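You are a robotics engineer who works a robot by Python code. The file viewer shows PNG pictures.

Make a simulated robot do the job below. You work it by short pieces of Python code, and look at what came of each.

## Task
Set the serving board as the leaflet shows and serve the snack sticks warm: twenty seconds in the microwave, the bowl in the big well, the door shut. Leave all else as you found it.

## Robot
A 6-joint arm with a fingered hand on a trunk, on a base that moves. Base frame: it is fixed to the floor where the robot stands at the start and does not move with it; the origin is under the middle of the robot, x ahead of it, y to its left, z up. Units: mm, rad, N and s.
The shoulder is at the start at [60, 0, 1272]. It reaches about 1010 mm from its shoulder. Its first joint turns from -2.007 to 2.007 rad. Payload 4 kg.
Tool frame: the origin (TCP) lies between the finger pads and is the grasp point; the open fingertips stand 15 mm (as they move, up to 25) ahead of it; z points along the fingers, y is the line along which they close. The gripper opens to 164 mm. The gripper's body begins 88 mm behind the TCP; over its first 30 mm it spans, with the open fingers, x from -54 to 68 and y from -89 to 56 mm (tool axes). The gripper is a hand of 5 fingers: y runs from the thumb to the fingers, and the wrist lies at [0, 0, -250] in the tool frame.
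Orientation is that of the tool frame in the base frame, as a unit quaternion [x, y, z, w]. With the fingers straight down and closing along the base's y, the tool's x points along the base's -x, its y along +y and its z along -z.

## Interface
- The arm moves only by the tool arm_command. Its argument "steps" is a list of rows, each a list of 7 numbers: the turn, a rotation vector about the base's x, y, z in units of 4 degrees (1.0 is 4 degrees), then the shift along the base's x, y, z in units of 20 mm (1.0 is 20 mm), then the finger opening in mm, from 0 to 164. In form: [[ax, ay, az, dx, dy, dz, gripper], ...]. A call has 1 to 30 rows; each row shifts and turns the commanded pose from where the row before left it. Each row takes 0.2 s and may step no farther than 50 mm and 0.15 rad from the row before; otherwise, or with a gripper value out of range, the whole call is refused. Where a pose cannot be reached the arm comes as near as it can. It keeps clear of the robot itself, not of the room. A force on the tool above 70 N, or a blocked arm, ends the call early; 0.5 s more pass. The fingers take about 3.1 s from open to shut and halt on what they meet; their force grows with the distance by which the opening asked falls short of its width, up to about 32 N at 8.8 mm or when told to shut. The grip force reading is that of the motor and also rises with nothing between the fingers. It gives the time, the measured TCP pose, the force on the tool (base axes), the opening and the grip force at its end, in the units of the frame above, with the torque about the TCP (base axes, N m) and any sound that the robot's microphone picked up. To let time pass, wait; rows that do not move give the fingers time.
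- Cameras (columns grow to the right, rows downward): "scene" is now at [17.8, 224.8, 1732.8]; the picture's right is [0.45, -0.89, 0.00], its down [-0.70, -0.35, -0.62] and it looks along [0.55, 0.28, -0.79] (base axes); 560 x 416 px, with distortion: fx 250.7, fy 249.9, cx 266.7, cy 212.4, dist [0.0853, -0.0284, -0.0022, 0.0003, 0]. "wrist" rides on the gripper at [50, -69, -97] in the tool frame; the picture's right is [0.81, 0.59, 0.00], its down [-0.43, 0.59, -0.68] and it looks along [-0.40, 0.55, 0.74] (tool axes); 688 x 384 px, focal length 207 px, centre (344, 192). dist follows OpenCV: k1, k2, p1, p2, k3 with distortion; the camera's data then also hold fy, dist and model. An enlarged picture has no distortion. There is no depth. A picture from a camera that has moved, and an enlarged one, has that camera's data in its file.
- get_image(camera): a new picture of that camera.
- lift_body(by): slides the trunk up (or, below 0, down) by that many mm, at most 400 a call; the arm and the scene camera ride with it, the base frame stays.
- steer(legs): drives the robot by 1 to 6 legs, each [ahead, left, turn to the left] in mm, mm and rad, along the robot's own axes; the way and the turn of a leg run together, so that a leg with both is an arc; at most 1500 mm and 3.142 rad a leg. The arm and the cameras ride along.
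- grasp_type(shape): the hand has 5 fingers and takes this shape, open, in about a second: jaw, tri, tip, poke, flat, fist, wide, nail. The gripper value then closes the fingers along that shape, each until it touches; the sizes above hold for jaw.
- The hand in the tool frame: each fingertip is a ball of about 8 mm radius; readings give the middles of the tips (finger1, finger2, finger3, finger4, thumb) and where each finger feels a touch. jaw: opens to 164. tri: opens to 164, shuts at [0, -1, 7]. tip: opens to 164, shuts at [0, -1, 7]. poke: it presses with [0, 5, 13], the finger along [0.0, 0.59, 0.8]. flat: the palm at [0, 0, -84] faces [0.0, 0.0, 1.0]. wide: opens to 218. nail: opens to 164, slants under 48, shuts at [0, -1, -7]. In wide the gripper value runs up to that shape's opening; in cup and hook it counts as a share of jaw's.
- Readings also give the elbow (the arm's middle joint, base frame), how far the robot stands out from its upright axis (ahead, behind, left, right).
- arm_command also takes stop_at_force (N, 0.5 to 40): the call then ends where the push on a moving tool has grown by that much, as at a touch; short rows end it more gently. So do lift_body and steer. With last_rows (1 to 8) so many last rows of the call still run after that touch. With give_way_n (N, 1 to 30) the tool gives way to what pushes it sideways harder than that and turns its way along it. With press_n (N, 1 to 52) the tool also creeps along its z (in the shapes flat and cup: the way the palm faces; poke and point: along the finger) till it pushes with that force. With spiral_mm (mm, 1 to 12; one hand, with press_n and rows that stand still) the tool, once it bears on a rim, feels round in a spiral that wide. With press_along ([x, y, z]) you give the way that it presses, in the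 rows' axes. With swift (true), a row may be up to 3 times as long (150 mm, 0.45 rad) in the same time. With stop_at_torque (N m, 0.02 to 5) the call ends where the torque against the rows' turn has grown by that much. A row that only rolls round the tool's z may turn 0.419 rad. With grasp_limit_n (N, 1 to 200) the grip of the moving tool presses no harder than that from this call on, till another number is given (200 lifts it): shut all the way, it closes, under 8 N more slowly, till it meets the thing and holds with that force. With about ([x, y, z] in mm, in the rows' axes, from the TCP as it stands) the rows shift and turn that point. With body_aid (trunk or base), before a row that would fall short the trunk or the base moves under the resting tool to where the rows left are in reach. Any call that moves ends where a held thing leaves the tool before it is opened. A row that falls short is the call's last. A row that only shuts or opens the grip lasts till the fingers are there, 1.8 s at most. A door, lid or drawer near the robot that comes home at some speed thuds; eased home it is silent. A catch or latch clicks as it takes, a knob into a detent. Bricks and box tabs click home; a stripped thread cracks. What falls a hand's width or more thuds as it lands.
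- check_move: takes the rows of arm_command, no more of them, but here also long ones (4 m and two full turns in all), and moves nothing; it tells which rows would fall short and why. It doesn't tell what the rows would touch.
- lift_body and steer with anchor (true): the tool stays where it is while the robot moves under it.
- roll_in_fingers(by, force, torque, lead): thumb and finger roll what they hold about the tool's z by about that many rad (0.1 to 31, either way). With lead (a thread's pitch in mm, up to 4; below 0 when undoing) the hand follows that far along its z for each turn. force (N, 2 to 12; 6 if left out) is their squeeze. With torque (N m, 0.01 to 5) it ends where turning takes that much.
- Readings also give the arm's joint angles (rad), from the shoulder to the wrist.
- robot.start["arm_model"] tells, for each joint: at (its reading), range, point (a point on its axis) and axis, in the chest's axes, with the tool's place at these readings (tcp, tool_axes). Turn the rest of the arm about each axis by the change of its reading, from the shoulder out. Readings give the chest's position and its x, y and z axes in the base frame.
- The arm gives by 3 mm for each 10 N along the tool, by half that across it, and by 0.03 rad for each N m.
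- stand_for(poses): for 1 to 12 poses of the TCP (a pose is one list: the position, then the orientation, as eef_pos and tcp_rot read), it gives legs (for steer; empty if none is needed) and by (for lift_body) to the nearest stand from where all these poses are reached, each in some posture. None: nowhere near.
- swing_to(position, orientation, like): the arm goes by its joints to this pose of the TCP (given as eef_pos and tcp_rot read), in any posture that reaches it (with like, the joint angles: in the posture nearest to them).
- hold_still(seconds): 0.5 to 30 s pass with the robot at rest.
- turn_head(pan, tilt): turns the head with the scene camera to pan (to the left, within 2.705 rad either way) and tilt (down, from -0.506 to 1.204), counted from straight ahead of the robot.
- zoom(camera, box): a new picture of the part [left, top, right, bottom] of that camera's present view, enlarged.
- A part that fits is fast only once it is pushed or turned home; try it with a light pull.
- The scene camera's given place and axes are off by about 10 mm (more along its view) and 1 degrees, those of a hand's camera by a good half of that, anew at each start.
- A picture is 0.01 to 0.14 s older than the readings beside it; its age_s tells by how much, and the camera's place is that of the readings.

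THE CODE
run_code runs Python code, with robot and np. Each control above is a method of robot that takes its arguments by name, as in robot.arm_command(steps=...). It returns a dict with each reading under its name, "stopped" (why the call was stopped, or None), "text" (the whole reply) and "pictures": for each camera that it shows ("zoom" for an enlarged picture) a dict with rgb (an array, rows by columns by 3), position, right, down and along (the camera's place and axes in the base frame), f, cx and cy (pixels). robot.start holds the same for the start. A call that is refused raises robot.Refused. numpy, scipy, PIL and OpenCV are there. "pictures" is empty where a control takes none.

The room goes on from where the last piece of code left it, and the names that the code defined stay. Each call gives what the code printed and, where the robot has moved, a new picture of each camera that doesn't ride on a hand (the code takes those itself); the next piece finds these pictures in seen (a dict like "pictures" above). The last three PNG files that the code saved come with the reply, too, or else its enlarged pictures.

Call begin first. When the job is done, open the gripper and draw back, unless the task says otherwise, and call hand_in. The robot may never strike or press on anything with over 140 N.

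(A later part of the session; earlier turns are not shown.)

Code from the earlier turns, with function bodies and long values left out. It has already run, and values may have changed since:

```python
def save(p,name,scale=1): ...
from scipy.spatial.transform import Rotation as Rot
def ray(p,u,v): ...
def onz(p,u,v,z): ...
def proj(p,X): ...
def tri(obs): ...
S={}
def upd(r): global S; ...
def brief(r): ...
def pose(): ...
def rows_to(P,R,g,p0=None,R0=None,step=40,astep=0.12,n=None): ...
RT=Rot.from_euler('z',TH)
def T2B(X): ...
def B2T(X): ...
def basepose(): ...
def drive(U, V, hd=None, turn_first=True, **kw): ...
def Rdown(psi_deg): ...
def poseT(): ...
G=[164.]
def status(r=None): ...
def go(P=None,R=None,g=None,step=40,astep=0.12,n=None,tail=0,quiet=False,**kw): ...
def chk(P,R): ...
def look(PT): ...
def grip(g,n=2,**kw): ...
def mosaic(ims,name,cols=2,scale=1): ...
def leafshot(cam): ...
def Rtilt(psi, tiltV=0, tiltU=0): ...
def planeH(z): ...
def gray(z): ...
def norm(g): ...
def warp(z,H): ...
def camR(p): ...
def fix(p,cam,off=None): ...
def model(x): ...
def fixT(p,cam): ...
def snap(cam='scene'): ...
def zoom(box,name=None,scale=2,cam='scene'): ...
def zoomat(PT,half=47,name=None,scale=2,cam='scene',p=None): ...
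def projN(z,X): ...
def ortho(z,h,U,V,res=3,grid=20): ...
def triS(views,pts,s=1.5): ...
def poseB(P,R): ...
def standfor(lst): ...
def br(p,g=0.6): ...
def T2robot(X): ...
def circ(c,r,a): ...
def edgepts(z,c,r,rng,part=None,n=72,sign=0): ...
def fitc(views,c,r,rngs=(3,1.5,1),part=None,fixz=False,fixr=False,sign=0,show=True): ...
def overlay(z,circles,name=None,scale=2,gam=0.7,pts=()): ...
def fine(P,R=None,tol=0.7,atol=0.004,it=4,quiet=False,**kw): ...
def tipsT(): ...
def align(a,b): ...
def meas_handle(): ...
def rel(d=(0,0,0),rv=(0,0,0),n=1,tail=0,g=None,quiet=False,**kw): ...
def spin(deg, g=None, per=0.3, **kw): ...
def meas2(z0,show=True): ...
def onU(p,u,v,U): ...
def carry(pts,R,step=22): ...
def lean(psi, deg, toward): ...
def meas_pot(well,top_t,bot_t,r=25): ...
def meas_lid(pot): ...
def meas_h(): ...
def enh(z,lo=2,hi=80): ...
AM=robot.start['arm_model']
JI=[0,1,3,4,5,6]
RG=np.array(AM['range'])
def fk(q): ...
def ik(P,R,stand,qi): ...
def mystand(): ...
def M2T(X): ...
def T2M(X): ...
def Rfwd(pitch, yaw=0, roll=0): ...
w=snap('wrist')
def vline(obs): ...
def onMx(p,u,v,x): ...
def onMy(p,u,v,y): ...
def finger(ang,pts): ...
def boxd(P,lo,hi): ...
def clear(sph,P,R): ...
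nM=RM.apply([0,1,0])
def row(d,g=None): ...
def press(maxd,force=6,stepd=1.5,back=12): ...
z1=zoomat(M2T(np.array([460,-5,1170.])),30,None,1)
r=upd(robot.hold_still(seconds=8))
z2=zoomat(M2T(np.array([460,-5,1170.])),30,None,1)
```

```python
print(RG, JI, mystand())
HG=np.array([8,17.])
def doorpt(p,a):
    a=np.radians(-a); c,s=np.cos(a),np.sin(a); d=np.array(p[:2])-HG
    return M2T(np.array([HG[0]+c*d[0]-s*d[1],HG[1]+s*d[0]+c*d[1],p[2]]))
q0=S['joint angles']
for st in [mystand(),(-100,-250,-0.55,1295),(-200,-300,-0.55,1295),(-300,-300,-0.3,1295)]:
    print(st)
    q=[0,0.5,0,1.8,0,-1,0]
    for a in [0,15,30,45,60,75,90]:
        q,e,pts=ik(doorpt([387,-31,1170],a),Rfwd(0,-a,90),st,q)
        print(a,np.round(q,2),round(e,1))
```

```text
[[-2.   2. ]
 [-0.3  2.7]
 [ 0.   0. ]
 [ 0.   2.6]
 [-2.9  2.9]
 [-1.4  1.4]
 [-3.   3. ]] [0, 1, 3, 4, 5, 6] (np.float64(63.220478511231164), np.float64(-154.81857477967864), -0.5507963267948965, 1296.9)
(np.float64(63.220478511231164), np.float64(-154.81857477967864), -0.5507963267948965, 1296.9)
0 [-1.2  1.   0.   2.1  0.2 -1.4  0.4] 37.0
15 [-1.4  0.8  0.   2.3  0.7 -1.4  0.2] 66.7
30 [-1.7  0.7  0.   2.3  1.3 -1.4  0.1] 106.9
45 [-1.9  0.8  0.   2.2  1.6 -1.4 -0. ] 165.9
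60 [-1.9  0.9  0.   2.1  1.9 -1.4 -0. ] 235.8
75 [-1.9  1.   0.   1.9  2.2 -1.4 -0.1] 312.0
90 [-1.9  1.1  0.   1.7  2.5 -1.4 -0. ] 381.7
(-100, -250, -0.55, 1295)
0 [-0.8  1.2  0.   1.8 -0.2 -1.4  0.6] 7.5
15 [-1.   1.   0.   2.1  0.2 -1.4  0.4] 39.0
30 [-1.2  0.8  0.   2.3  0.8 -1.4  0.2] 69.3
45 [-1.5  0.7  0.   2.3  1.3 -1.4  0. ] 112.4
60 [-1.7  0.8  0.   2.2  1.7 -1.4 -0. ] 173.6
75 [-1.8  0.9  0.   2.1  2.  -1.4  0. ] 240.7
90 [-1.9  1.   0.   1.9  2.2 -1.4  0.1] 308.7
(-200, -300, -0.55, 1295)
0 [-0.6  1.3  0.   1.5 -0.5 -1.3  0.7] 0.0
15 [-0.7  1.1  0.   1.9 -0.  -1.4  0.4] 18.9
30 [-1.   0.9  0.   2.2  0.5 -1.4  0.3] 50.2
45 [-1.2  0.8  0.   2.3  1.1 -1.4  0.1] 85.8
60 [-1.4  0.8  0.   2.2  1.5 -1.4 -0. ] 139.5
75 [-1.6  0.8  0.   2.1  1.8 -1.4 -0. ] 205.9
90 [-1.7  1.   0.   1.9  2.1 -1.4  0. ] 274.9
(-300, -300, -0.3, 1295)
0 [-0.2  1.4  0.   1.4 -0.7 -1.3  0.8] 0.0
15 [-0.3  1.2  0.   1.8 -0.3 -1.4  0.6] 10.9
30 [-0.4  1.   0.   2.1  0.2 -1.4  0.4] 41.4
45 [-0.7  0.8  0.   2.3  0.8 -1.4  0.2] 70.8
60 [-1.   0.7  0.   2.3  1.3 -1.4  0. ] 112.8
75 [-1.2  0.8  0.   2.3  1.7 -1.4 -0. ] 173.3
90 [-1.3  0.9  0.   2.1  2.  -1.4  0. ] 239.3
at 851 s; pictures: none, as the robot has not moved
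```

```python
def scan(st,angs=(0,15,30,45,60,75,90),pitch=0,z=1170,k=1.0):
    q=[0,0.5,0,1.8,0,-1,0]; out=[]
    for a in angs:
        q,e,pts=ik(doorpt([387,-31,z],a),Rfwd(pitch,-a*k,90),st,q)
        out.append((a,round(e),round(q[5],2)))
    return out
print(ik(doorpt([387,-31,1170],0),Rfwd(0,0,90),(-200,-300,-0.55,1000),[0,0.5,0,1.8,0,-1,0])[2])
for cz in [900,1000,1100]:
  for U,V in [(-200,-300),(-300,-300),(-400,-300),(-300,-400),(-400,-400),(-500,-300)]:
    print(cz,U,V,[(a,e,float(q)) for a,e,q in scan((U,V,-0.3,cz))])
```

```text
[[-168.5 -250.5  900.4]
 [-168.4 -250.6 1000.4]
 [-111.1  -80.8 1306.8]
 [ -68.4   45.8 1287. ]
 [  10.9  281.5 1170. ]
 [   7.3  351.4 1170. ]]
900 -200 -300 [(0, 0, -0.78), (15, 0, -0.62), (30, 0, -0.88), (45, 2, -1.41), (60, 119, -1.41), (75, 237, -1.41), (90, 349, -1.41)]
900 -300 -300 [(0, 0, -0.9), (15, 0, -0.69), (30, 0, -0.69), (45, 0, -1.15), (60, 66, -1.41), (75, 185, -1.41), (90, 302, -1.41)]
900 -400 -300 [(0, 0, -1.02), (15, 0, -0.79), (30, 0, -0.63), (45, 0, -0.89), (60, 11, -1.41), (75, 129, -1.41), (90, 249, -1.41)]
900 -300 -400 [(0, 0, -0.82), (15, 0, -0.58), (30, 0, -0.71), (45, 0, -1.15), (60, 53, -1.41), (75, 168, -1.41), (90, 281, -1.41)]
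900 -400 -400 [(0, 23, -0.94), (15, 0, -0.66), (30, 0, -0.6), (45, 0, -0.94), (60, 7, -1.41), (75, 120, -1.41), (90, 235, -1.41)]
900 -500 -300 [(0, 7, -1.14), (15, 0, -0.89), (30, 0, -0.68), (45, 0, -0.7), (60, 0, -1.19), (75, 72, -1.41), (90, 192, -1.41)]
1000 -200 -300 [(0, 0, -0.91), (15, 0, -0.87), (30, 0, -1.04), (45, 14, -1.41), (60, 121, -1.41), (75, 234, -1.41), (90, 338, -1.41)]
1000 -300 -300 [(0, 0, -0.99), (15, 0, -0.89), (30, 0, -0.92), (45, 0, -1.26), (60, 71, -1.41), (75, 185, -1.41), (90, 295, -1.41)]
1000 -400 -300 [(0, 0, -1.06), (15, 0, -0.94), (30, 0, -0.88), (45, 0, -1.06), (60, 21, -1.41), (75, 131, -1.41), (90, 245, -1.41)]
1000 -300 -400 [(0, 0, -0.85), (15, 0, -0.78), (30, 0, -0.9), (45, 0, -1.24), (60, 60, -1.41), (75, 168, -1.41), (90, 275, -1.41)]
1000 -400 -400 [(0, 0, -0.94), (15, 0, -0.79), (30, 0, -0.82), (45, 0, -1.08), (60, 18, -1.41), (75, 122, -1.41), (90, 231, -1.41)]
1000 -500 -300 [(0, 0, -1.13), (15, 0, -0.98), (30, 0, -0.89), (45, 0, -0.93), (60, 0, -1.28), (75, 77, -1.41), (90, 191, -1.41)]
1100 -200 -300 [(0, 0, -1.07), (15, 0, -1.11), (30, 0, -1.26), (45, 33, -1.41), (60, 126, -1.41), (75, 228, -1.41), (90, 321, -1.41)]
1100 -300 -300 [(0, 0, -1.11), (15, 0, -1.1), (30, 0, -1.18), (45, 1, -1.41), (60, 82, -1.41), (75, 183, -1.41), (90, 283, -1.41)]
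1100 -400 -300 [(0, 0, -1.14), (15, 0, -1.11), (30, 0, -1.14), (45, 0, -1.28), (60, 39, -1.41), (75, 135, -1.41), (90, 238, -1.41)]
1100 -300 -400 [(0, 0, -0.94), (15, 0, -0.97), (30, 0, -1.11), (45, 0, -1.38), (60, 71, -1.41), (75, 167, -1.41), (90, 265, -1.41)]
1100 -400 -400 [(0, 0, -0.97), (15, 0, -0.95), (30, 0, -1.04), (45, 0, -1.25), (60, 35, -1.41), (75, 126, -1.41), (90, 225, -1.41)]
1100 -500 -300 [(0, 0, -1.17), (15, 0, -1.1), (30, 0, -1.11), (45, 0, -1.19), (60, 5, -1.41), (75, 87, -1.41), (90, 189, -1.41)]
at 851 s; pictures: none, as the robot has not moved
```

```python
p,R=poseT()
go([190,330,1200],R)
spin(-230,per=0.4)
ims=[]
for pan in [2.6,-2.6]:
    r=upd(robot.turn_head(pan=pan,tilt=0.8)); ims.append(snap('scene')['rgb'])
mosaic(ims,'m.png',2,1)
```

```text
T [ 187.9  329.5 1201.9] z [0.004, -0.002, -1.0] psi -123.8 F [ 0.8 -0.4  0.5] M [-0.02, 0.03, -0.02] gap 40.4 gf 0.1 stop None q [-0.339, 0.131, 0.0, 2.019, -0.005, 0.991, -2.761] t 852.5
  > joints allow a turn about the tool's z of: [5.76, -0.175]
  > stops so far: 1
T [ 191.2  330.3 1200.1] z [0.007, -0.005, -1.0] psi 5.9 F [ 0.   0.  -0.6] M [-0.01, 0.0, -0.02] gap 40.4 gf 0.0 stop None q [-0.333, 0.138, 0.0, 2.014, -0.003, 0.995, 1.251] t 855.4
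  > joints allow a turn about the tool's z of: [1.745, -4.189]
  > stops so far: 1
at 862 s; pictures: scene, m.png
```

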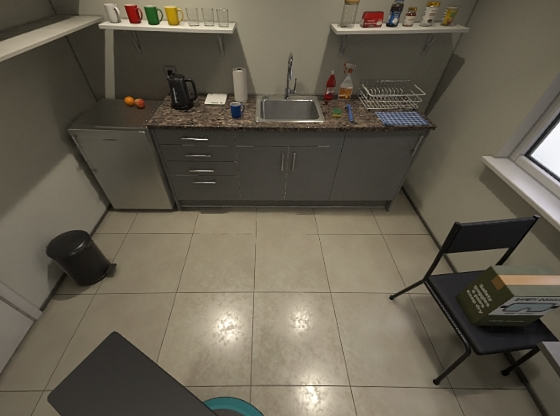

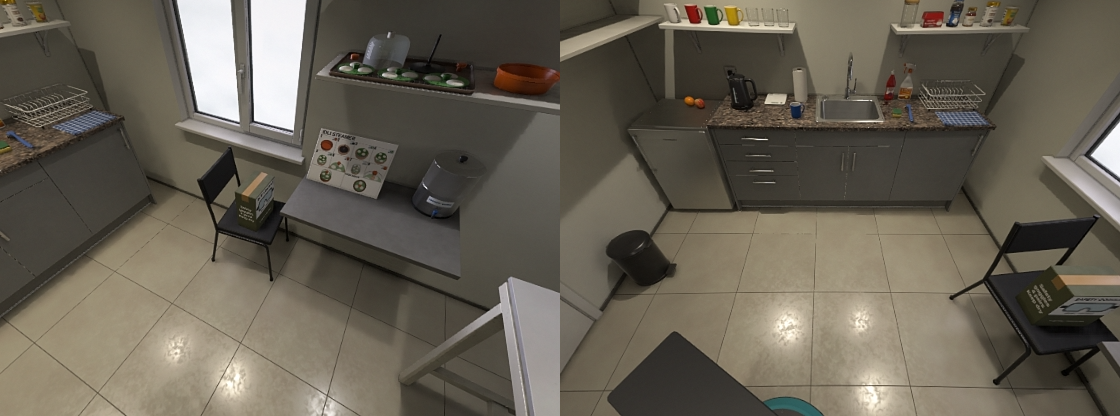

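```python
p=snap('scene')
for uv in [(390,298),(436,382),(260,212)]:
    print(onz(p,uv,0) if onz.__code__.co_argcount==3 else onz(p,*uv,0))
```

```text
[-1076.1 -1075.8     0. ]
[-1147.1  -563.4     0. ]
[ -108.2 -1986.6     0. ]
at 862 s; pictures: none, as the robot has not moved
```

```python
look([-150,540,1130])
drive(-300,-340,-0.55)
status()
r=upd(robot.lift_body(by=-300,anchor=True)); status(r); print(mystand())
P1=doorpt([387,-150,1170],0); R1=Rfwd(0,0,90)
chk(P1,R1)
look([-150,540,1130])
```

```text
base [-299.6 -337.5   -0.6] None
T [-168.1  147.4 1200. ] z [0.004, -0.006, -1.0] psi 5.6 F [ 0.1 -0.4 -0.1] M [-0.03, -0.01, 0.0] gap 40.4 gf 0.0 stop None q [-0.333, 0.138, 0.0, 2.012, -0.005, 0.995, 1.25] t 868.7
  > stops so far: 1
T [-168.7  149.2 1201.6] z [0.004, -0.006, -1.0] psi 5.7 F [0.5 0.1 0. ] M [-0.01, 0.01, 0.03] gap 40.4 gf 0.1 stop None q [-0.333, 0.012, 0.0, 1.775, -0.003, 1.358, 1.248] t 871.3
  > out of reach, approached as far as the arm can: row 1
  > stops so far: 1
(np.float64(-299.58034616330195), np.float64(-337.5423324453929), -0.5537963267948967, 1148.3)
every row is in reach
fingertips at the last pose, as now bent (base frame): [[212.0, 340.0, 1282.0], [272.0, 322.0, 1184.0], [270.0, 322.0, 1152.0], [212.0, 340.0, 1057.0], [229.0, 349.0, 1169.0]]
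at 873 s; pictures: scene
```

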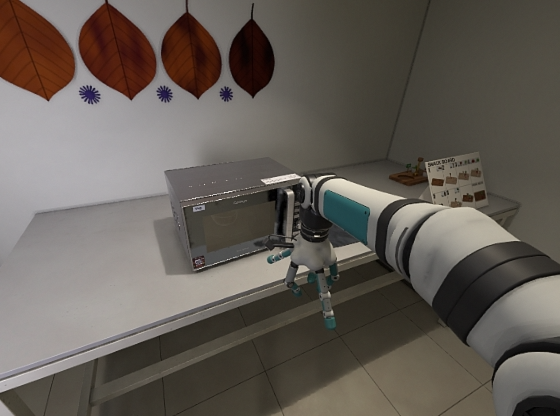

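```python
P1=doorpt([387,-170,1170],0)
go(P1,R1,g=70)
r=upd(robot.lift_body(by=-190,anchor=True)); status(r); print(mystand())
fine(doorpt([387,-110,1165],0),R1,it=2)
look([-100,540,1130])
w=snap('wrist'); save(w['rgb'],'w.png',1.5)
print(T2M(tipsT()))
```

```text
T [   5.7  393.6 1169.6] z [-0.049, 0.999, 0.001] psi 2.8 F [ 0.3  0.2 -0.9] M [-0.03, -0.02, -0.01] gap 69.7 gf 0.1 stop None q [0.028, 0.515, 0.0, 1.866, 2.347, 0.986, -1.056] t 876.4
  > joints allow a turn about the tool's z of: [4.014, -1.92]
  > stops so far: 1
T [   5.2  394.3 1170.5] z [-0.049, 0.999, 0.0] psi 2.8 F [-0.6  0.3 -0.2] M [0.01, -0.01, 0.0] gap 69.7 gf 0.1 stop None q [0.028, 0.255, 0.0, 1.707, 2.051, 0.735, -0.611] t 879.7
  > stops so far: 1
(np.float64(-299.58034616330195), np.float64(-337.5423324453929), -0.5537963267948967, 959.7)
T [   0.4  452.1 1164.3] z [-0.059, 0.998, -0.0] psi 3.4 F [1.  0.7 0. ] M [0.03, 0.02, 0.03] gap 69.7 gf 0.1 stop None q [-0.031, 0.393, 0.0, 1.531, 2.053, 0.674, -0.59] t 881.9
  > joints allow a turn about the tool's z of: [3.491, -2.443]
  > stops so far: 1
Traceback (most recent call last):
  File "code108", line 6, in <module>
    w=snap('wrist'); save(w['rgb'],'w.png',1.5)
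                     ~~~~^^^^^^^^^^^^^^^^^^^^^^
  File "code1", line 6, in save
    im=Image.fromarray(np.asarray(p['rgb']).astype(np.uint8))
                                  ~^^^^^^^
IndexError: only integers, slices (`:`), ellipsis (`...`), numpy.newaxis (`None`) and integer or boolean arrays are valid indices
at 883 s; pictures: scene
```

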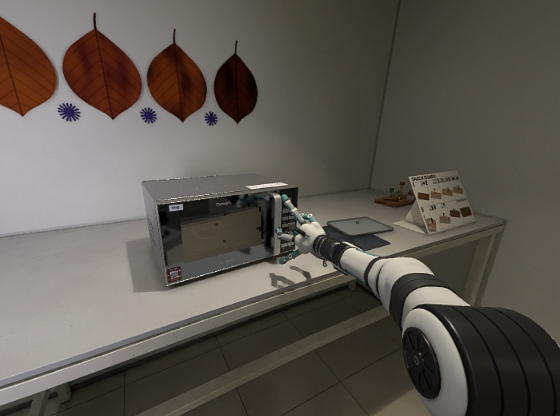

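```python
print(AM)
```

```text
{'at': [0.02426, 0.1597, 0.0, 1.97205, -0.00017, 1.00985, -1.59506], 'range': [[-1.95477, 1.95477], [-0.31416, 2.70526], [0.0, 0.0], [0.03491, 2.56563], [-2.86234, 2.86234], [-1.41372, 1.41372], [-3.00197, 3.00197]], 'point': [[58.7, -1.0, -99.6], [58.6, -1.1, 0.4], [75.3, -1.6, 104.9], [152.8, -3.6, 342.6], [283.1, -6.8, 306.9], [515.9, -12.3, 160.9], [516.0, -12.3, 90.9]], 'axis': [[0.0011, 0.0008, -1.0], [0.0243, 0.9997, 0.0009], [0.0, 0.0, 0.0], [0.0243, 0.9997, 0.0009], [0.847, -0.0201, -0.5312], [0.0242, 0.9997, 0.0008], [0.001, 0.0008, -1.0]], 'slides': [False, False, False, False, False, False, False], 'tcp': [516.2, -12.1, -89.2], 'tool_axes': [[-1.0, 0.0, -0.001], [0.0, 1.0, 0.0008], [0.001, 0.0008, -1.0]]}
at 883 s; pictures: none, as the robot has not moved
```

```python
q0=np.array(AM['at'])
qn=S['joint angles']; p,R=poseT()
print(qn, np.round(ik(p,R,mystand(),qn)[0],3))
np.set_printoptions(precision=2,suppress=True)
def scan(st,qi,angs=(0,10,20,30,40,50,60,75,90),pitch=0,z=1165,k=1.0):
    q=qi
    for a in angs:
        q,e,pts=ik(doorpt([387,-31,z],a),Rfwd(pitch,-a*k,90),st,q)
        print(a,np.round(q,2),round(e,1))
scan(mystand(),qn)
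alt=np.array(qn); alt[4]-=np.pi; alt[5]*=-1; alt[6]+=np.pi
scan(mystand(),alt)
w=snap('wrist'); save(w,'w.png',1.5)
print(T2M(tipsT()))
```

```text
[-0.031, 0.393, 0.0, 1.531, 2.053, 0.674, -0.59] [-0.   0.4  0.   1.5  2.1  0.7 -0.6]
0 [-0.1   0.61  0.    1.22  1.99  0.56 -0.49] 0.0
10 [-0.14  0.37  0.    1.58  2.44  0.47 -0.93] 0.0
20 [-0.18  0.17  0.    1.83  2.86  0.43 -1.32] 13.7
30 [-0.17 -0.03  0.    2.02  2.86  0.38 -1.31] 64.7
40 [-0.17 -0.23  0.    2.17  2.86  0.29 -1.3 ] 118.4
50 [-0.18 -0.31  0.    2.23  2.86  0.23 -1.27] 179.0
60 [-0.23 -0.31  0.    2.17  2.86  0.06 -1.22] 253.2
75 [-1.05 -0.05  0.    2.03  1.64 -1.41  0.41] 114.3
90 [-1.12  0.05  0.    1.9   1.77 -1.41  0.42] 222.1
0 [-0.1   0.61  0.    1.22 -1.15 -0.56  2.65] 0.0
10 [-0.14  0.37  0.    1.58 -0.7  -0.47  2.21] 0.0
20 [-0.21  0.17  0.    1.84 -0.1  -0.44  1.66] 0.0
30 [-0.34  0.01  0.    2.03  0.54 -0.53  1.1 ] 0.0
40 [-0.53 -0.1   0.    2.14  1.01 -0.77  0.72] 0.0
50 [-0.75 -0.12  0.    2.16  1.3  -1.09  0.54] 0.0
60 [-0.96 -0.05  0.    2.09  1.49 -1.41  0.48] 1.7
75 [-1.05 -0.05  0.    2.03  1.64 -1.41  0.41] 114.3
90 [-1.12  0.05  0.    1.9   1.77 -1.41  0.42] 222.1
[[ 348.54 -121.78 1276.92]
 [ 419.05 -102.98 1189.37]
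 [ 419.39 -104.45 1139.68]
 [ 349.2  -121.08 1051.82]
 [ 342.72 -104.57 1164.39]]
at 883 s; pictures: w.png
```

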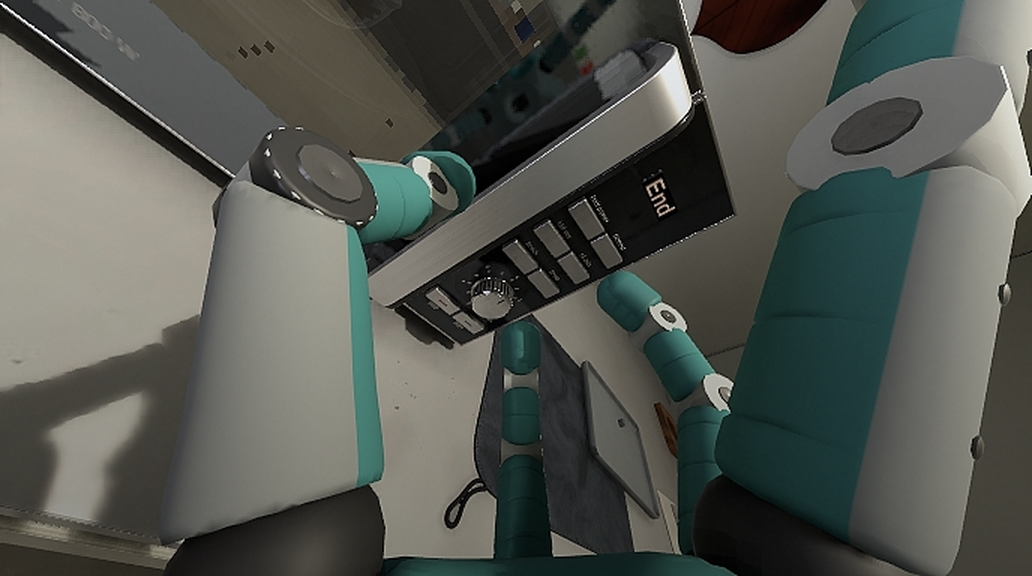

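```python
Pb=M2T(np.array([330,-330,1200.]))
go(Pb,R1)
qn=np.array(S['joint angles']); alt=qn.copy(); alt[4]-=np.pi; alt[5]*=-1; alt[6]+=np.pi
# preview the joint path
U,V,hd,cz=mystand(); Rc=Rot.from_euler('z',hd+np.pi/2)
for s in np.linspace(0,1,5):
    print(Rc.apply(fk(qn+(alt-qn)*s)[0])+[U,V,cz])
r=upd(robot.swing_to(position=list(map(float,T2B(Pb))),orientation=list(map(float,(RT*R1).as_quat())),like=list(map(float,alt)))); status(r)
```

```text
T [ -43.4   226.13 1203.  ] z [-0.046, 0.999, -0.005] psi 2.6 F [ 0.32  0.24 -0.1 ] M [0.04, 0.0, 0.01] gap 69.7 gf 0.1 stop None q [0.173, -0.216, 0.0, 2.15, 1.911, 0.841, -0.489] t 884.7
  > joints allow a turn about the tool's z of: [3.491, -2.443]
  > stops so far: 1
[ -45.5   225.77 1204.53]
[  30.11  185.17 1083.38]
[ 122.87  150.78 1116.71]
[  98.23  189.14 1210.66]
[ -45.56  225.77 1204.61]
T [ -43.79  230.19 1200.3 ] z [-0.052, 0.999, -0.001] psi 3.0 F [-0.48  0.64 -0.1 ] M [0.01, -0.03, -0.02] gap 69.7 gf 0.0 stop None q [0.169, -0.208, 0.0, 2.152, -1.218, -0.845, 2.632] t 890.3
  > stops so far: 1
at 890 s; pictures: scene
```

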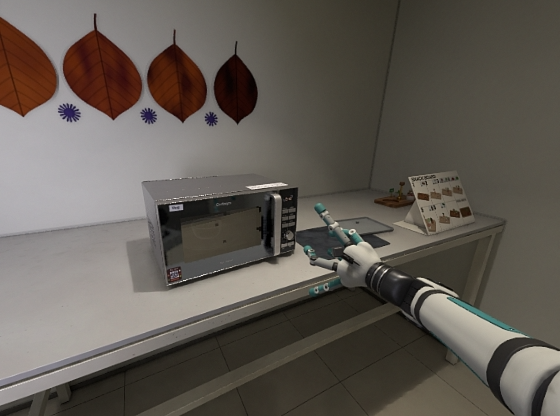

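```python
go(doorpt([389,-85,1165],0),R1,g=56)
fine(doorpt([389,-85,1165],0),R1,it=2)
print(T2M(tipsT()))
w=snap('wrist')
pts=[M2T(np.array([x,-44,z])) for x in (373,401.5) for z in (1060,1100,1140,1180,1220)]
overlay(w,[],'w.png',1.5,1.0,pts)
z=zoomat(M2T(np.array([387,-40,1150.])),55,None,1)
overlay(z,[],'z.png',1.5,1.0,pts)
```

```text
T [   3.49  478.79 1166.8 ] z [-0.054, 0.999, -0.002] psi 3.1 F [-0.36 -0.52  1.2 ] M [0.01, 0.01, -0.05] gap 54.3 gf 0.0 stop None q [-0.052, 0.459, 0.0, 1.431, -1.107, -0.635, 2.59] t 892.4
  > joints allow a turn about the tool's z of: [0.349, -5.585]
  > stops so far: 1
T [   1.82  477.68 1164.7 ] z [-0.052, 0.999, -0.002] psi 3.0 F [-0.54 -0.28  0.7 ] M [0.02, 0.06, -0.02] gap 54.3 gf 0.0 stop None q [-0.056, 0.456, 0.0, 1.438, -1.098, -0.635, 2.567] t 893.6
  > joints allow a turn about the tool's z of: [0.349, -5.585]
  > stops so far: 1
[[ 350.42  -95.46 1277.39]
 [ 415.74  -77.83 1186.03]
 [ 417.6   -77.69 1144.15]
 [ 353.5   -95.11 1052.41]
 [ 351.82  -78.13 1164.57]]
at 894 s; pictures: scene, w.png, z.png
```

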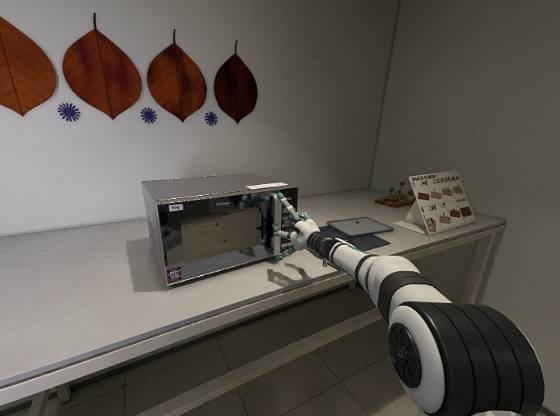

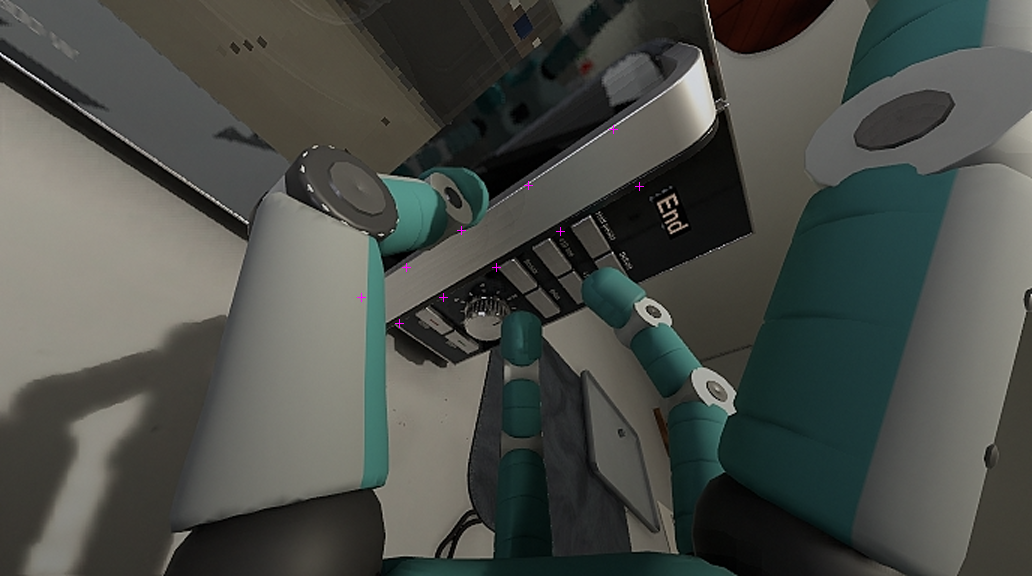

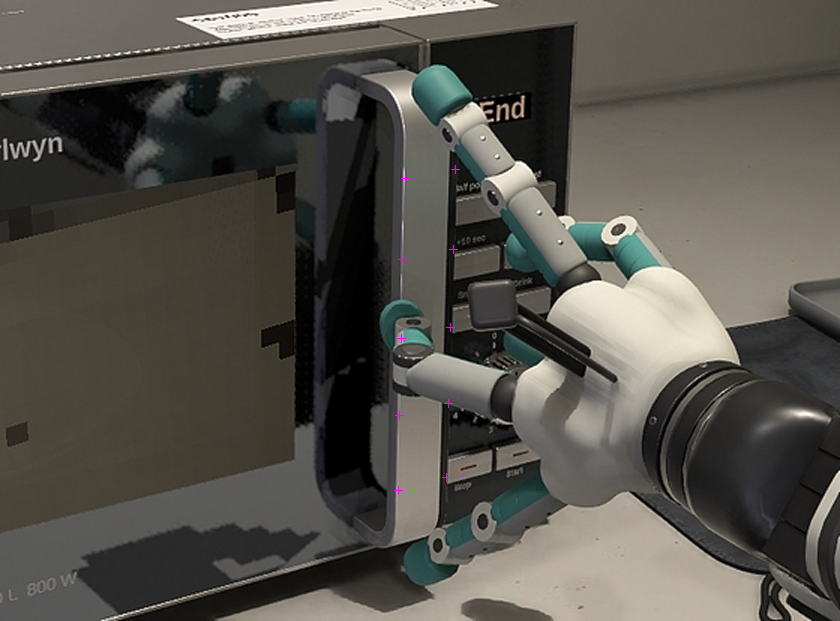

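```python
go(doorpt([389,-32,1165],0),R1,step=10,stop_at_force=5)
print(T2M(tipsT()))
r=grip(0,n=3,grasp_limit_n=25); status(r)
print(T2M(tipsT()))
print([l for l in r['text'].split('\n') if 'touch' in l])
z=zoomat(M2T(np.array([387,-40,1150.])),45,'z.png',1.5)
```

```text
T [   0.08  530.21 1163.  ] z [-0.056, 0.998, 0.0] psi 3.2 F [-0.72 -0.53  0.3 ] M [0.01, -0.01, 0.0] gap 54.3 gf 0.1 stop None q [-0.098, 0.595, 0.0, 1.23, -1.147, -0.571, 2.651] t 896.2
  > joints allow a turn about the tool's z of: [0.349, -5.585]
  > stops so far: 1
[[ 352.46  -43.22 1276.  ]
 [ 416.9   -25.2  1184.1 ]
 [ 418.4   -25.   1142.2 ]
 [ 353.56  -42.52 1051.  ]
 [ 352.8   -25.72 1163.2 ]]
T [  -2.17  534.77 1163.5 ] z [-0.056, 0.998, 0.002] psi 3.2 F [-1.28  8.63  1.2 ] M [-0.02, 0.01, 0.02] gap 20.3 gf 24.6 stop None q [-0.099, 0.602, 0.0, 1.218, -1.152, -0.569, 2.656] t 898.3
  > mean force: [0.22, 0.75, 0.25]
  > touch: [-, [7.4, 13.4, -4.5], [-7.9, 12.6, -2.8], -, [-0.4, -16.2, -7.9]]
  > joints allow a turn about the tool's z of: [0.349, -5.585]
  > stops so far: 1
[[ 352.1   -33.42 1271.84]
 [ 395.7   -23.51 1169.42]
 [ 396.01  -23.18 1157.62]
 [ 352.19  -33.38 1055.54]
 [ 372.81  -24.97 1163.19]]
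['touch: [-, [7.4, 13.4, -4.5], [-7.9, 12.6, -2.8], -, [-0.4, -16.2, -7.9]]']
at 898 s; pictures: scene, z.png
```

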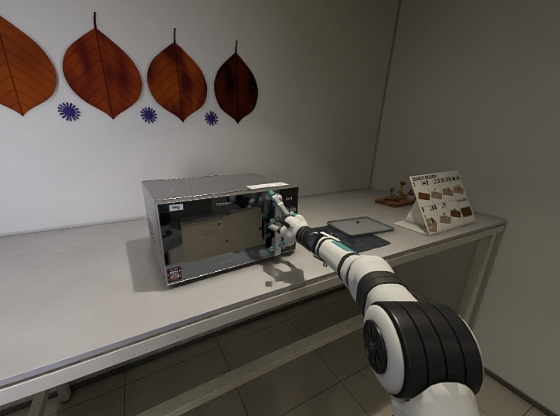

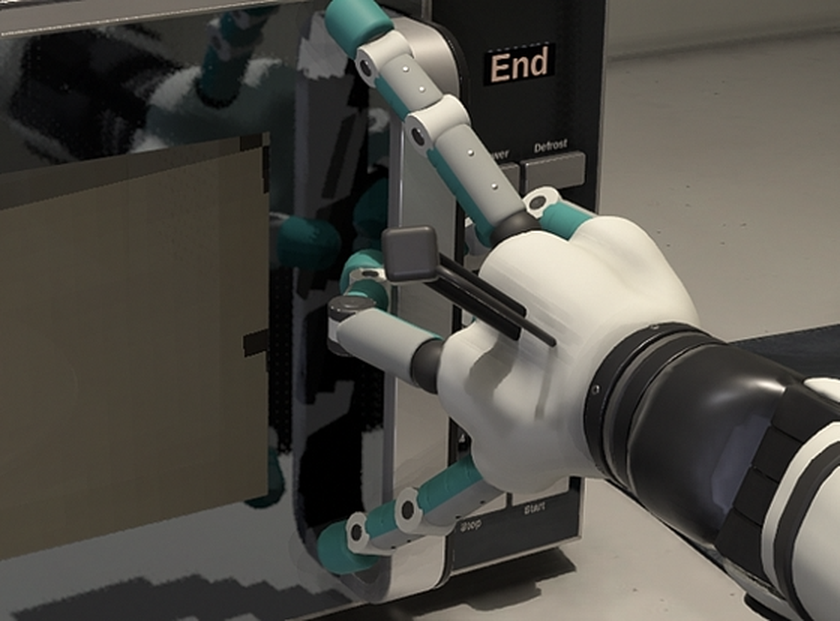

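```python
pg,Rg=poseT(); pM=T2M(pg); print(pM)
def arc(a0,a1,da=1.0,**kw):
    n=int(np.ceil(abs(a1-a0)/da)); p0,R0=pose(); rows=[]
    for a in np.linspace(a0,a1,n+1)[1:]:
        PB=T2B(doorpt(pM,a)); RB=RT*Rot.from_euler('z',np.radians(-a))*Rg
        rows+=rows_to(PB,RB,G[0],p0=p0,R0=R0,n=1); p0,R0=PB,RB
    r=upd(robot.arm_command(steps=rows+[[0,0,0,0,0,0,G[0]]]*2,**kw)); status(r); return r
r=arc(0,5,0.5,stop_at_force=35)
print(T2M(poseT()[0]))
z=zoomat(M2T(np.array([300,-40,1150.])),90,'z.png',1.5)
```

```text
[ 387.12  -27.53 1163.5 ]
T [  -7.26  498.57 1164.7 ] z [0.035, 0.999, -0.001] psi -2.0 F [-8.62  2.58  1.5 ] M [0.07, 0.0, -0.11] gap 16.3 gf 25.0 stop None q [-0.115, 0.468, 0.0, 1.422, -0.941, -0.515, 2.445] t 901.0
  > mean force: [-5.73, 6.33, 0.24]
  > touch: [-, [17.2, 12.5, -17.7], [-17.5, 13.0, -17.7], [-81.6, -17.9, -25.1], [0.1, -9.3, -7.3]]
  > joints allow a turn about the tool's z of: [0.524, -5.411]
  > stops so far: 1
[ 380.14  -63.41 1164.7 ]
at 901 s; pictures: scene, z.png
```

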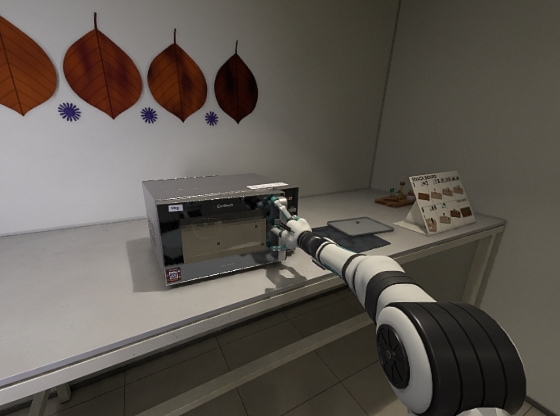

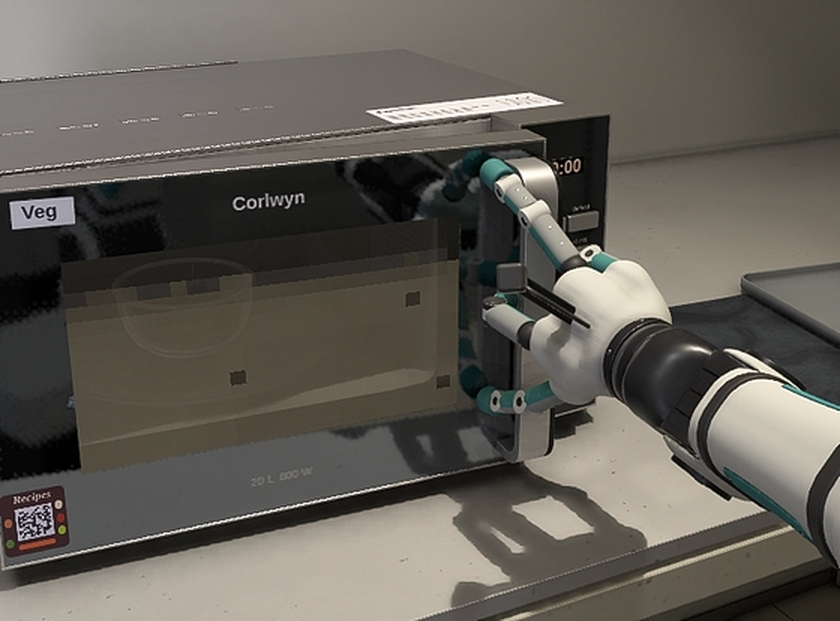

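```python
HG=np.array([8,30.])
r=arc(5,20,1.5,give_way_n=6)
print(T2M(poseT()[0]), T2M(doorpt(pM,20)))
```

```text
T [ -37.34  405.63 1164.3 ] z [0.297, 0.955, 0.004] psi -17.3 F [-2.59  1.82  0.9 ] M [-0.03, 0.0, -0.04] gap 15.2 gf 25.1 stop None q [-0.227, 0.166, 0.0, 1.845, -0.061, -0.447, 1.628] t 903.6
  > mean force: [-0.97, 2.1, 0.33]
  > touch: [-, [18.5, 13.9, -18.5], [-17.9, 14.1, -17.9], -, [-0.1, -16.3, -16.3]]
  > joints allow a turn about the tool's z of: [1.396, -4.538]
  > stops so far: 1
[ 345.24 -154.65 1164.3 ] [ 344.58 -153.72 1163.5 ]
at 904 s; pictures: scene
```

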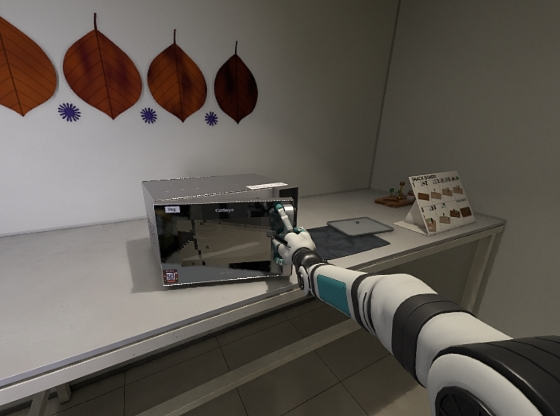

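```python
r=arc(20,55,2,give_way_n=6)
print(T2M(poseT()[0]), T2M(doorpt(pM,55)))
```

```text
T [-196.74  235.98 1163.3 ] z [0.79, 0.613, -0.001] psi -52.2 F [ 0.62 -2.02 -0.7 ] M [0.09, -0.06, 0.14] gap 14.8 gf 24.9 stop None q [-0.883, -0.075, 0.0, 2.119, 1.415, -1.274, 0.497] t 907.8
  > mean force: [-0.91, -3.09, 0.1]
  > touch: [[89.2, -29.6, 12.4], [19.5, 15.4, -19.7], [-19.2, 14.7, -19.7], [-90.5, -29.0, 12.4], [-0.1, -16.2, -19.2]]
  > joints allow a turn about the tool's z of: [2.443, -3.491]
  > stops so far: 1
[ 177.18 -315.72 1163.3 ] [ 178.33 -313.55 1163.5 ]
at 908 s; pictures: scene
```

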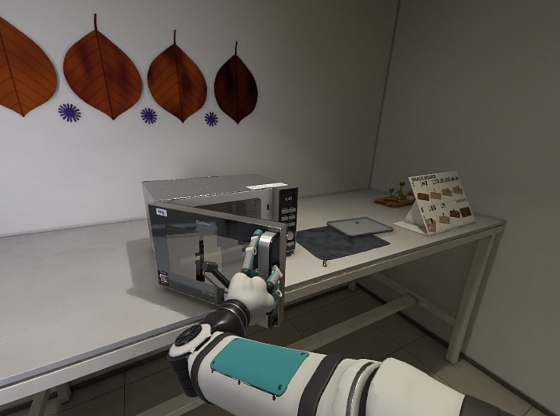

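```python
r=grip(62,n=3); status(r)
p,R=poseT(); zt=R.as_matrix()[:,2]
Pn=p-zt*80; Rn=Rot.from_euler('z',np.radians(6))*R
print(ik(Pn,Rn,mystand(),S['joint angles'])[:2])
go(Pn,Rn,step=12,stop_at_force=6)
```

```text
T [-194.29  238.9  1162.  ] z [0.791, 0.612, 0.0] psi -52.3 F [0.44 0.58 0.1 ] M [0.01, -0.01, 0.02] gap 62.2 gf 0.0 stop None q [-0.88, -0.072, 0.0, 2.115, 1.412, -1.271, 0.499] t 910.9
  > mean force: [-0.28, -0.84, -0.06]
  > joints allow a turn about the tool's z of: [2.443, -3.491]
  > stops so far: 1
(array([-1.06, -0.19,  0.  ,  2.23,  1.45, -1.34,  0.49]), 2.5359818667987783e-06)
T [-256.89  189.33 1163.2 ] z [0.719, 0.695, 0.002] psi -45.9 F [ 1.03 -0.73 -0.4 ] M [0.02, -0.01, -0.03] gap 62.2 gf 0.1 stop None q [-1.07, -0.202, 0.0, 2.244, 1.45, -1.346, 0.489] t 914.6
  > joints allow a turn about the tool's z of: [2.443, -3.491]
  > stops so far: 1
at 915 s; pictures: scene
```

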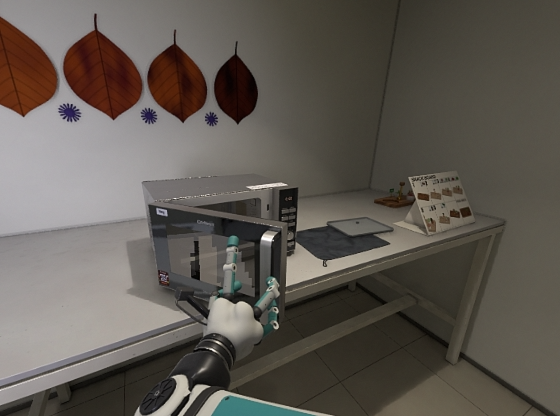

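```python
r=upd(robot.lift_body(by=280)); status(r); print(mystand())
def preview(P,R,qi,n=6):
    qn=np.array(S['joint angles']); q,e,_=ik(P,R,mystand(),qi); print('goal',q,e)
    U,V,hd,cz=mystand(); Rc=Rot.from_euler('z',hd+np.pi/2)
    for s in np.linspace(0,1,n):
        p,M,_=fk(qn+(q-qn)*s); print(Rc.apply(p)+[U,V,cz],Rc.apply(M[:,2]))
    return q
def swing(P,R,q):
    r=upd(robot.swing_to(position=list(map(float,T2B(P))),orientation=list(map(float,(RT*R).as_quat())),like=list(map(float,q)))); status(r); return r
drive(-110,-230,-0.55); status()
Pd=np.array([-60,270,1370.]); Rd=Rdown(93)
qd=preview(Pd,Rd,[-0.5,0.1,0,1.8,0,1.2,0])
look([-200,540,1130])
```

```text
T [-258.81  188.41 1441.9 ] z [0.723, 0.691, 0.003] psi -46.3 F [ 0.52 -0.36 -0.2 ] M [-0.01, 0.0, -0.04] gap 62.2 gf 0.0 stop None q [-1.07, -0.204, 0.0, 2.236, 1.454, -1.344, 0.48] t 918.6
  > stops so far: 1
(np.float64(-299.58034616330195), np.float64(-337.5423324453929), -0.5537963267948967, 1234.6)
base [-108.5  -234.37   -0.56] None
T [ -68.65  295.   1442.6 ] z [0.719, 0.695, 0.004] psi -45.9 F [ 0.54 -0.22 -0.1 ] M [-0.01, -0.01, 0.0] gap 62.2 gf 0.1 stop None q [-1.07, -0.204, 0.0, 2.236, 1.454, -1.344, 0.478] t 920.7
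  > stops so far: 1
goal [-0.53 -0.04  0.    1.67 -0.    1.41 -0.09] 32.97615985700413
[ -63.87  289.42 1443.73] [0.72 0.69 0.  ]
[-142.37  391.39 1474.68] [0.31 0.95 0.  ]
[-213.3   432.03 1470.34] [-0.1   0.98 -0.14]
[-230.23  419.51 1422.66] [-0.32  0.83 -0.46]
[-171.05  363.41 1365.86] [-0.26  0.52 -0.81]
[ -60.05  268.67 1351.61] [ 0.    0.09 -1.  ]
at 922 s; pictures: scene
```

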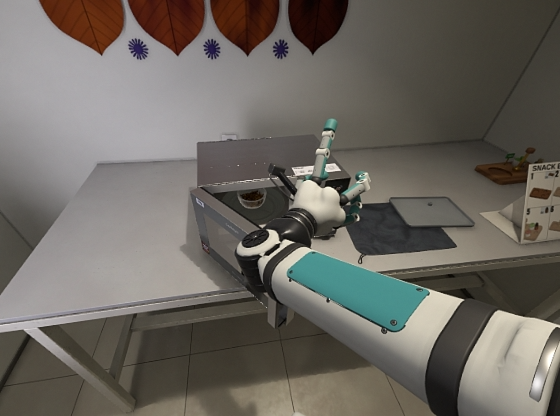

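```python
Pd=np.array([-40,340,1410.]); Rd=Rfwd(60,0,0)
qd=preview(Pd,Rd,[-0.5,0.1,0,1.8,0,1.2,0])
swing(Pd,Rd,qd)
zA=zoomat(np.array([-220,560,1130.]),85,'z.png',1.5)
```

```text
goal [-0.46 -0.11  0.    1.69  0.09  1.05 -0.18] 4.551930778947123e-06
[ -63.81  289.34 1443.73] [0.72 0.69 0.  ]
[-116.47  382.12 1487.85] [0.39 0.92 0.04]
[-164.59  429.88 1507.6 ] [ 0.04  1.   -0.03]
[-177.62  437.76 1487.94] [-0.19  0.95 -0.26]
[-134.22  409.15 1443.7 ] [-0.21  0.79 -0.58]
[ -40.  340. 1410.] [-0.03  0.5  -0.87]
T [ -39.69  340.13 1409.6 ] z [-0.023, 0.497, -0.867] psi 93.2 F [-0.04  0.22  0.  ] M [-0.02, -0.0, 0.03] gap 62.2 gf 0.1 stop None q [-0.445, -0.127, 0.0, 1.7, 0.093, 1.052, -0.194] t 928.3
  > stops so far: 1
at 928 s; pictures: scene, z.png
```

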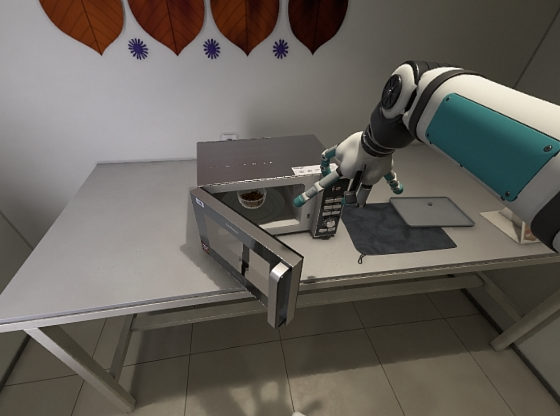

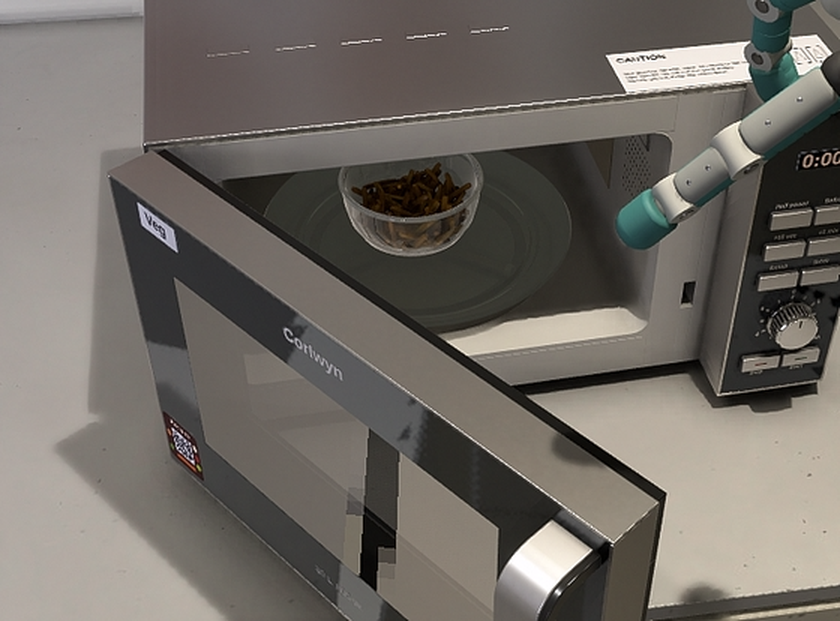

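```python
for uv in [(665,495),(612,545),(160,148),(108,175),(145,146)]:
    print(uv,T2M(onz(zA,uv[0]/1.5,uv[1]/1.5,1272)))
p,R=poseT(); f1=R.inv().apply(tipsT()[0]-p); print(f1)
def pushpose(a,off=0,rad=340,z=1243):
    tip=doorpt([8+rad,38+9+off,z],a); R=Rfwd(60,90-a,0)
    return tip-R.apply(f1),R
q=S['joint angles']
for a in [48,55,65,75,85,95,100]:
    P,R=pushpose(a); q,e,_=ik(P,R,mystand(),q); print(a,P,q,round(e,1))
```

```text
(665, 495) [ 238.87 -300.7  1272.  ]
(612, 545) [ 206.13 -323.71 1272.  ]
(160, 148) [  10.13   38.1  1272.  ]
(108, 175) [ -21.93   13.71 1272.  ]
(145, 146) [   0.7    42.24 1272.  ]
[113.  -37.3 -10.9]
48 [ -78.14  450.58 1252.21] [-0.41  0.35  0.    1.53  0.5   1.   -1.16] 0.0
55 [ -95.26  414.24 1252.21] [-0.45  0.21  0.    1.71  0.47  0.89 -1.02] 0.0
65 [-127.1   366.54 1252.21] [-0.54  0.04  0.    1.92  0.36  0.75 -0.72] 0.0
75 [-166.74  325.1  1252.21] [-0.69 -0.09  0.    2.06  0.15  0.66 -0.28] 0.0
85 [-212.98  291.16 1252.21] [-0.89 -0.15  0.    2.12 -0.15  0.66  0.28] 0.0
95 [-264.41  265.78 1252.21] [-1.09 -0.13  0.    2.1  -0.4   0.76  0.8 ] 0.0
100 [-291.58  256.54 1252.21] [-1.19 -0.1   0.    2.06 -0.48  0.83  1.01] 0.0
at 928 s; pictures: none, as the robot has not moved
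```

```python
HG=np.array([8,38.])
P,R=pushpose(50)
go(P+[0,0,70],R,quiet=True); go(P,R,step=25)
def path(poses,tail=0,**kw):
    p0,R0=pose(); rows=[]
    for P,R in poses:
        PB=T2B(P); RB=RT*R; rows+=rows_to(PB,RB,G[0],p0=p0,R0=R0,step=45); p0,R0=PB,RB
    rows+=[[0,0,0,0,0,0,G[0]]]*tail
    for i in range(0,len(rows),30):
        r=upd(robot.arm_command(steps=rows[i:i+30],**kw))
        if r['stopped'] or 'out of reach' in r['text']: break
    status(r); return r
r=path([pushpose(a) for a in np.arange(52,72.1,2)],tail=2,stop_at_force=8)
zB=zoomat(np.array([-220,450,1200.]),110,'z.png',1.5)
```

```text
T [ -89.67  441.83 1250.5 ] z [-0.335, 0.365, -0.869] psi 132.9 F [ 0.94 -0.43 -0.1 ] M [-0.02, 0.02, 0.01] gap 62.2 gf 0.0 stop None q [-0.421, 0.295, 0.0, 1.6, 0.489, 0.955, -1.114] t 931.4
  > joints allow a turn about the tool's z of: [4.014, -1.92]
  > stops so far: 1
T [-163.08  341.75 1254.5 ] z [-0.178, 0.469, -0.865] psi 111.3 F [0.11 0.7  0.4 ] M [-0.0, -0.03, -0.01] gap 62.2 gf 0.0 stop None q [-0.653, -0.058, 0.0, 2.018, 0.215, 0.682, -0.41] t 936.9
  > mean force: [0.26, -0.1, 0.15]
  > joints allow a turn about the tool's z of: [3.316, -2.618]
  > stops so far: 1
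at 937 s; pictures: scene, z.png
```

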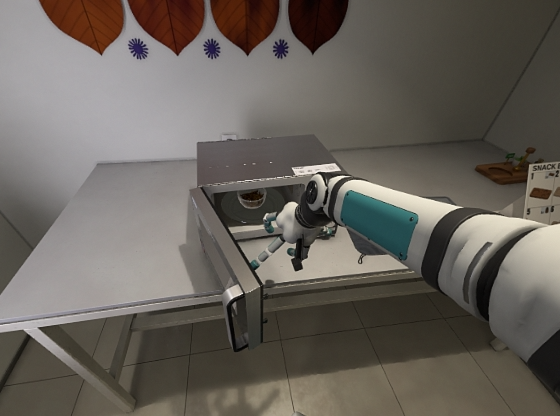

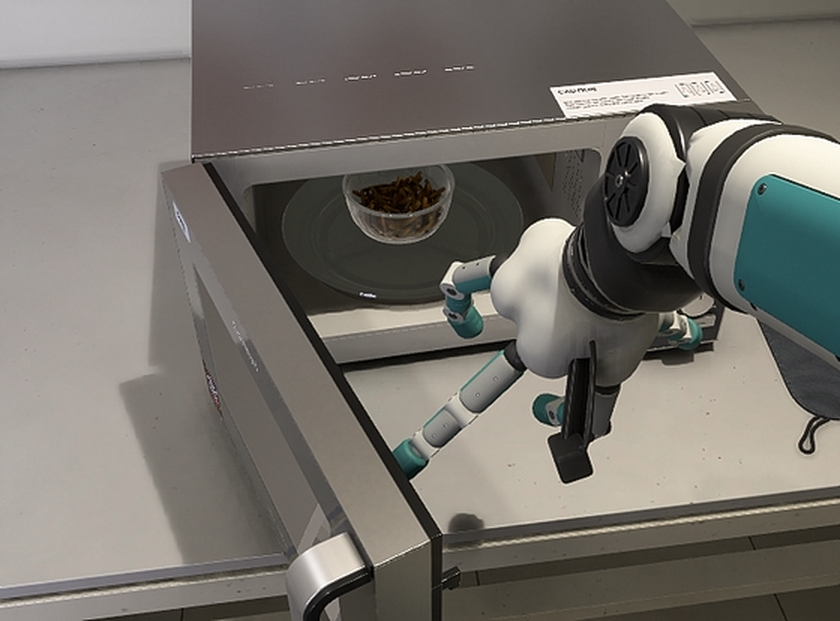

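```python
r=path([pushpose(a) for a in np.arange(74,92.1,2)],tail=1,stop_at_force=4)
go([-120,330,1260],Rfwd(45,0,0))
zB=zoomat(np.array([-220,480,1170.]),110,'z.png',1.5)
zC=zoomat(np.array([-197,700,1100.]),47,'z2.png',1.5)
wC=snap('wrist'); save(wC,'w.png',1.5)
```

```text
T [-256.38  280.57 1252.3 ] z [-0.004, 0.502, -0.865] psi 90.8 F [ 0.88 -0.35 -0.5 ] M [0.0, -0.02, 0.02] gap 62.2 gf 0.0 stop None q [-1.037, -0.136, 0.0, 2.103, -0.342, 0.724, 0.668] t 942.2
  > joints allow a turn about the tool's z of: [2.269, -3.665]
  > stops so far: 1
T [-120.8  328.6 1257.5] z [-0.042, 0.706, -0.707] psi 93.0 F [ 0.84 -0.13  0.1 ] M [-0.03, -0.01, 0.0] gap 62.2 gf 0.0 stop None q [-0.653, -0.229, 0.0, 2.279, -0.084, 0.307, 0.112] t 943.5
  > joints allow a turn about the tool's z of: [2.967, -3.142]
  > stops so far: 1
at 943 s; pictures: scene, z.png, z2.png, w.png
```

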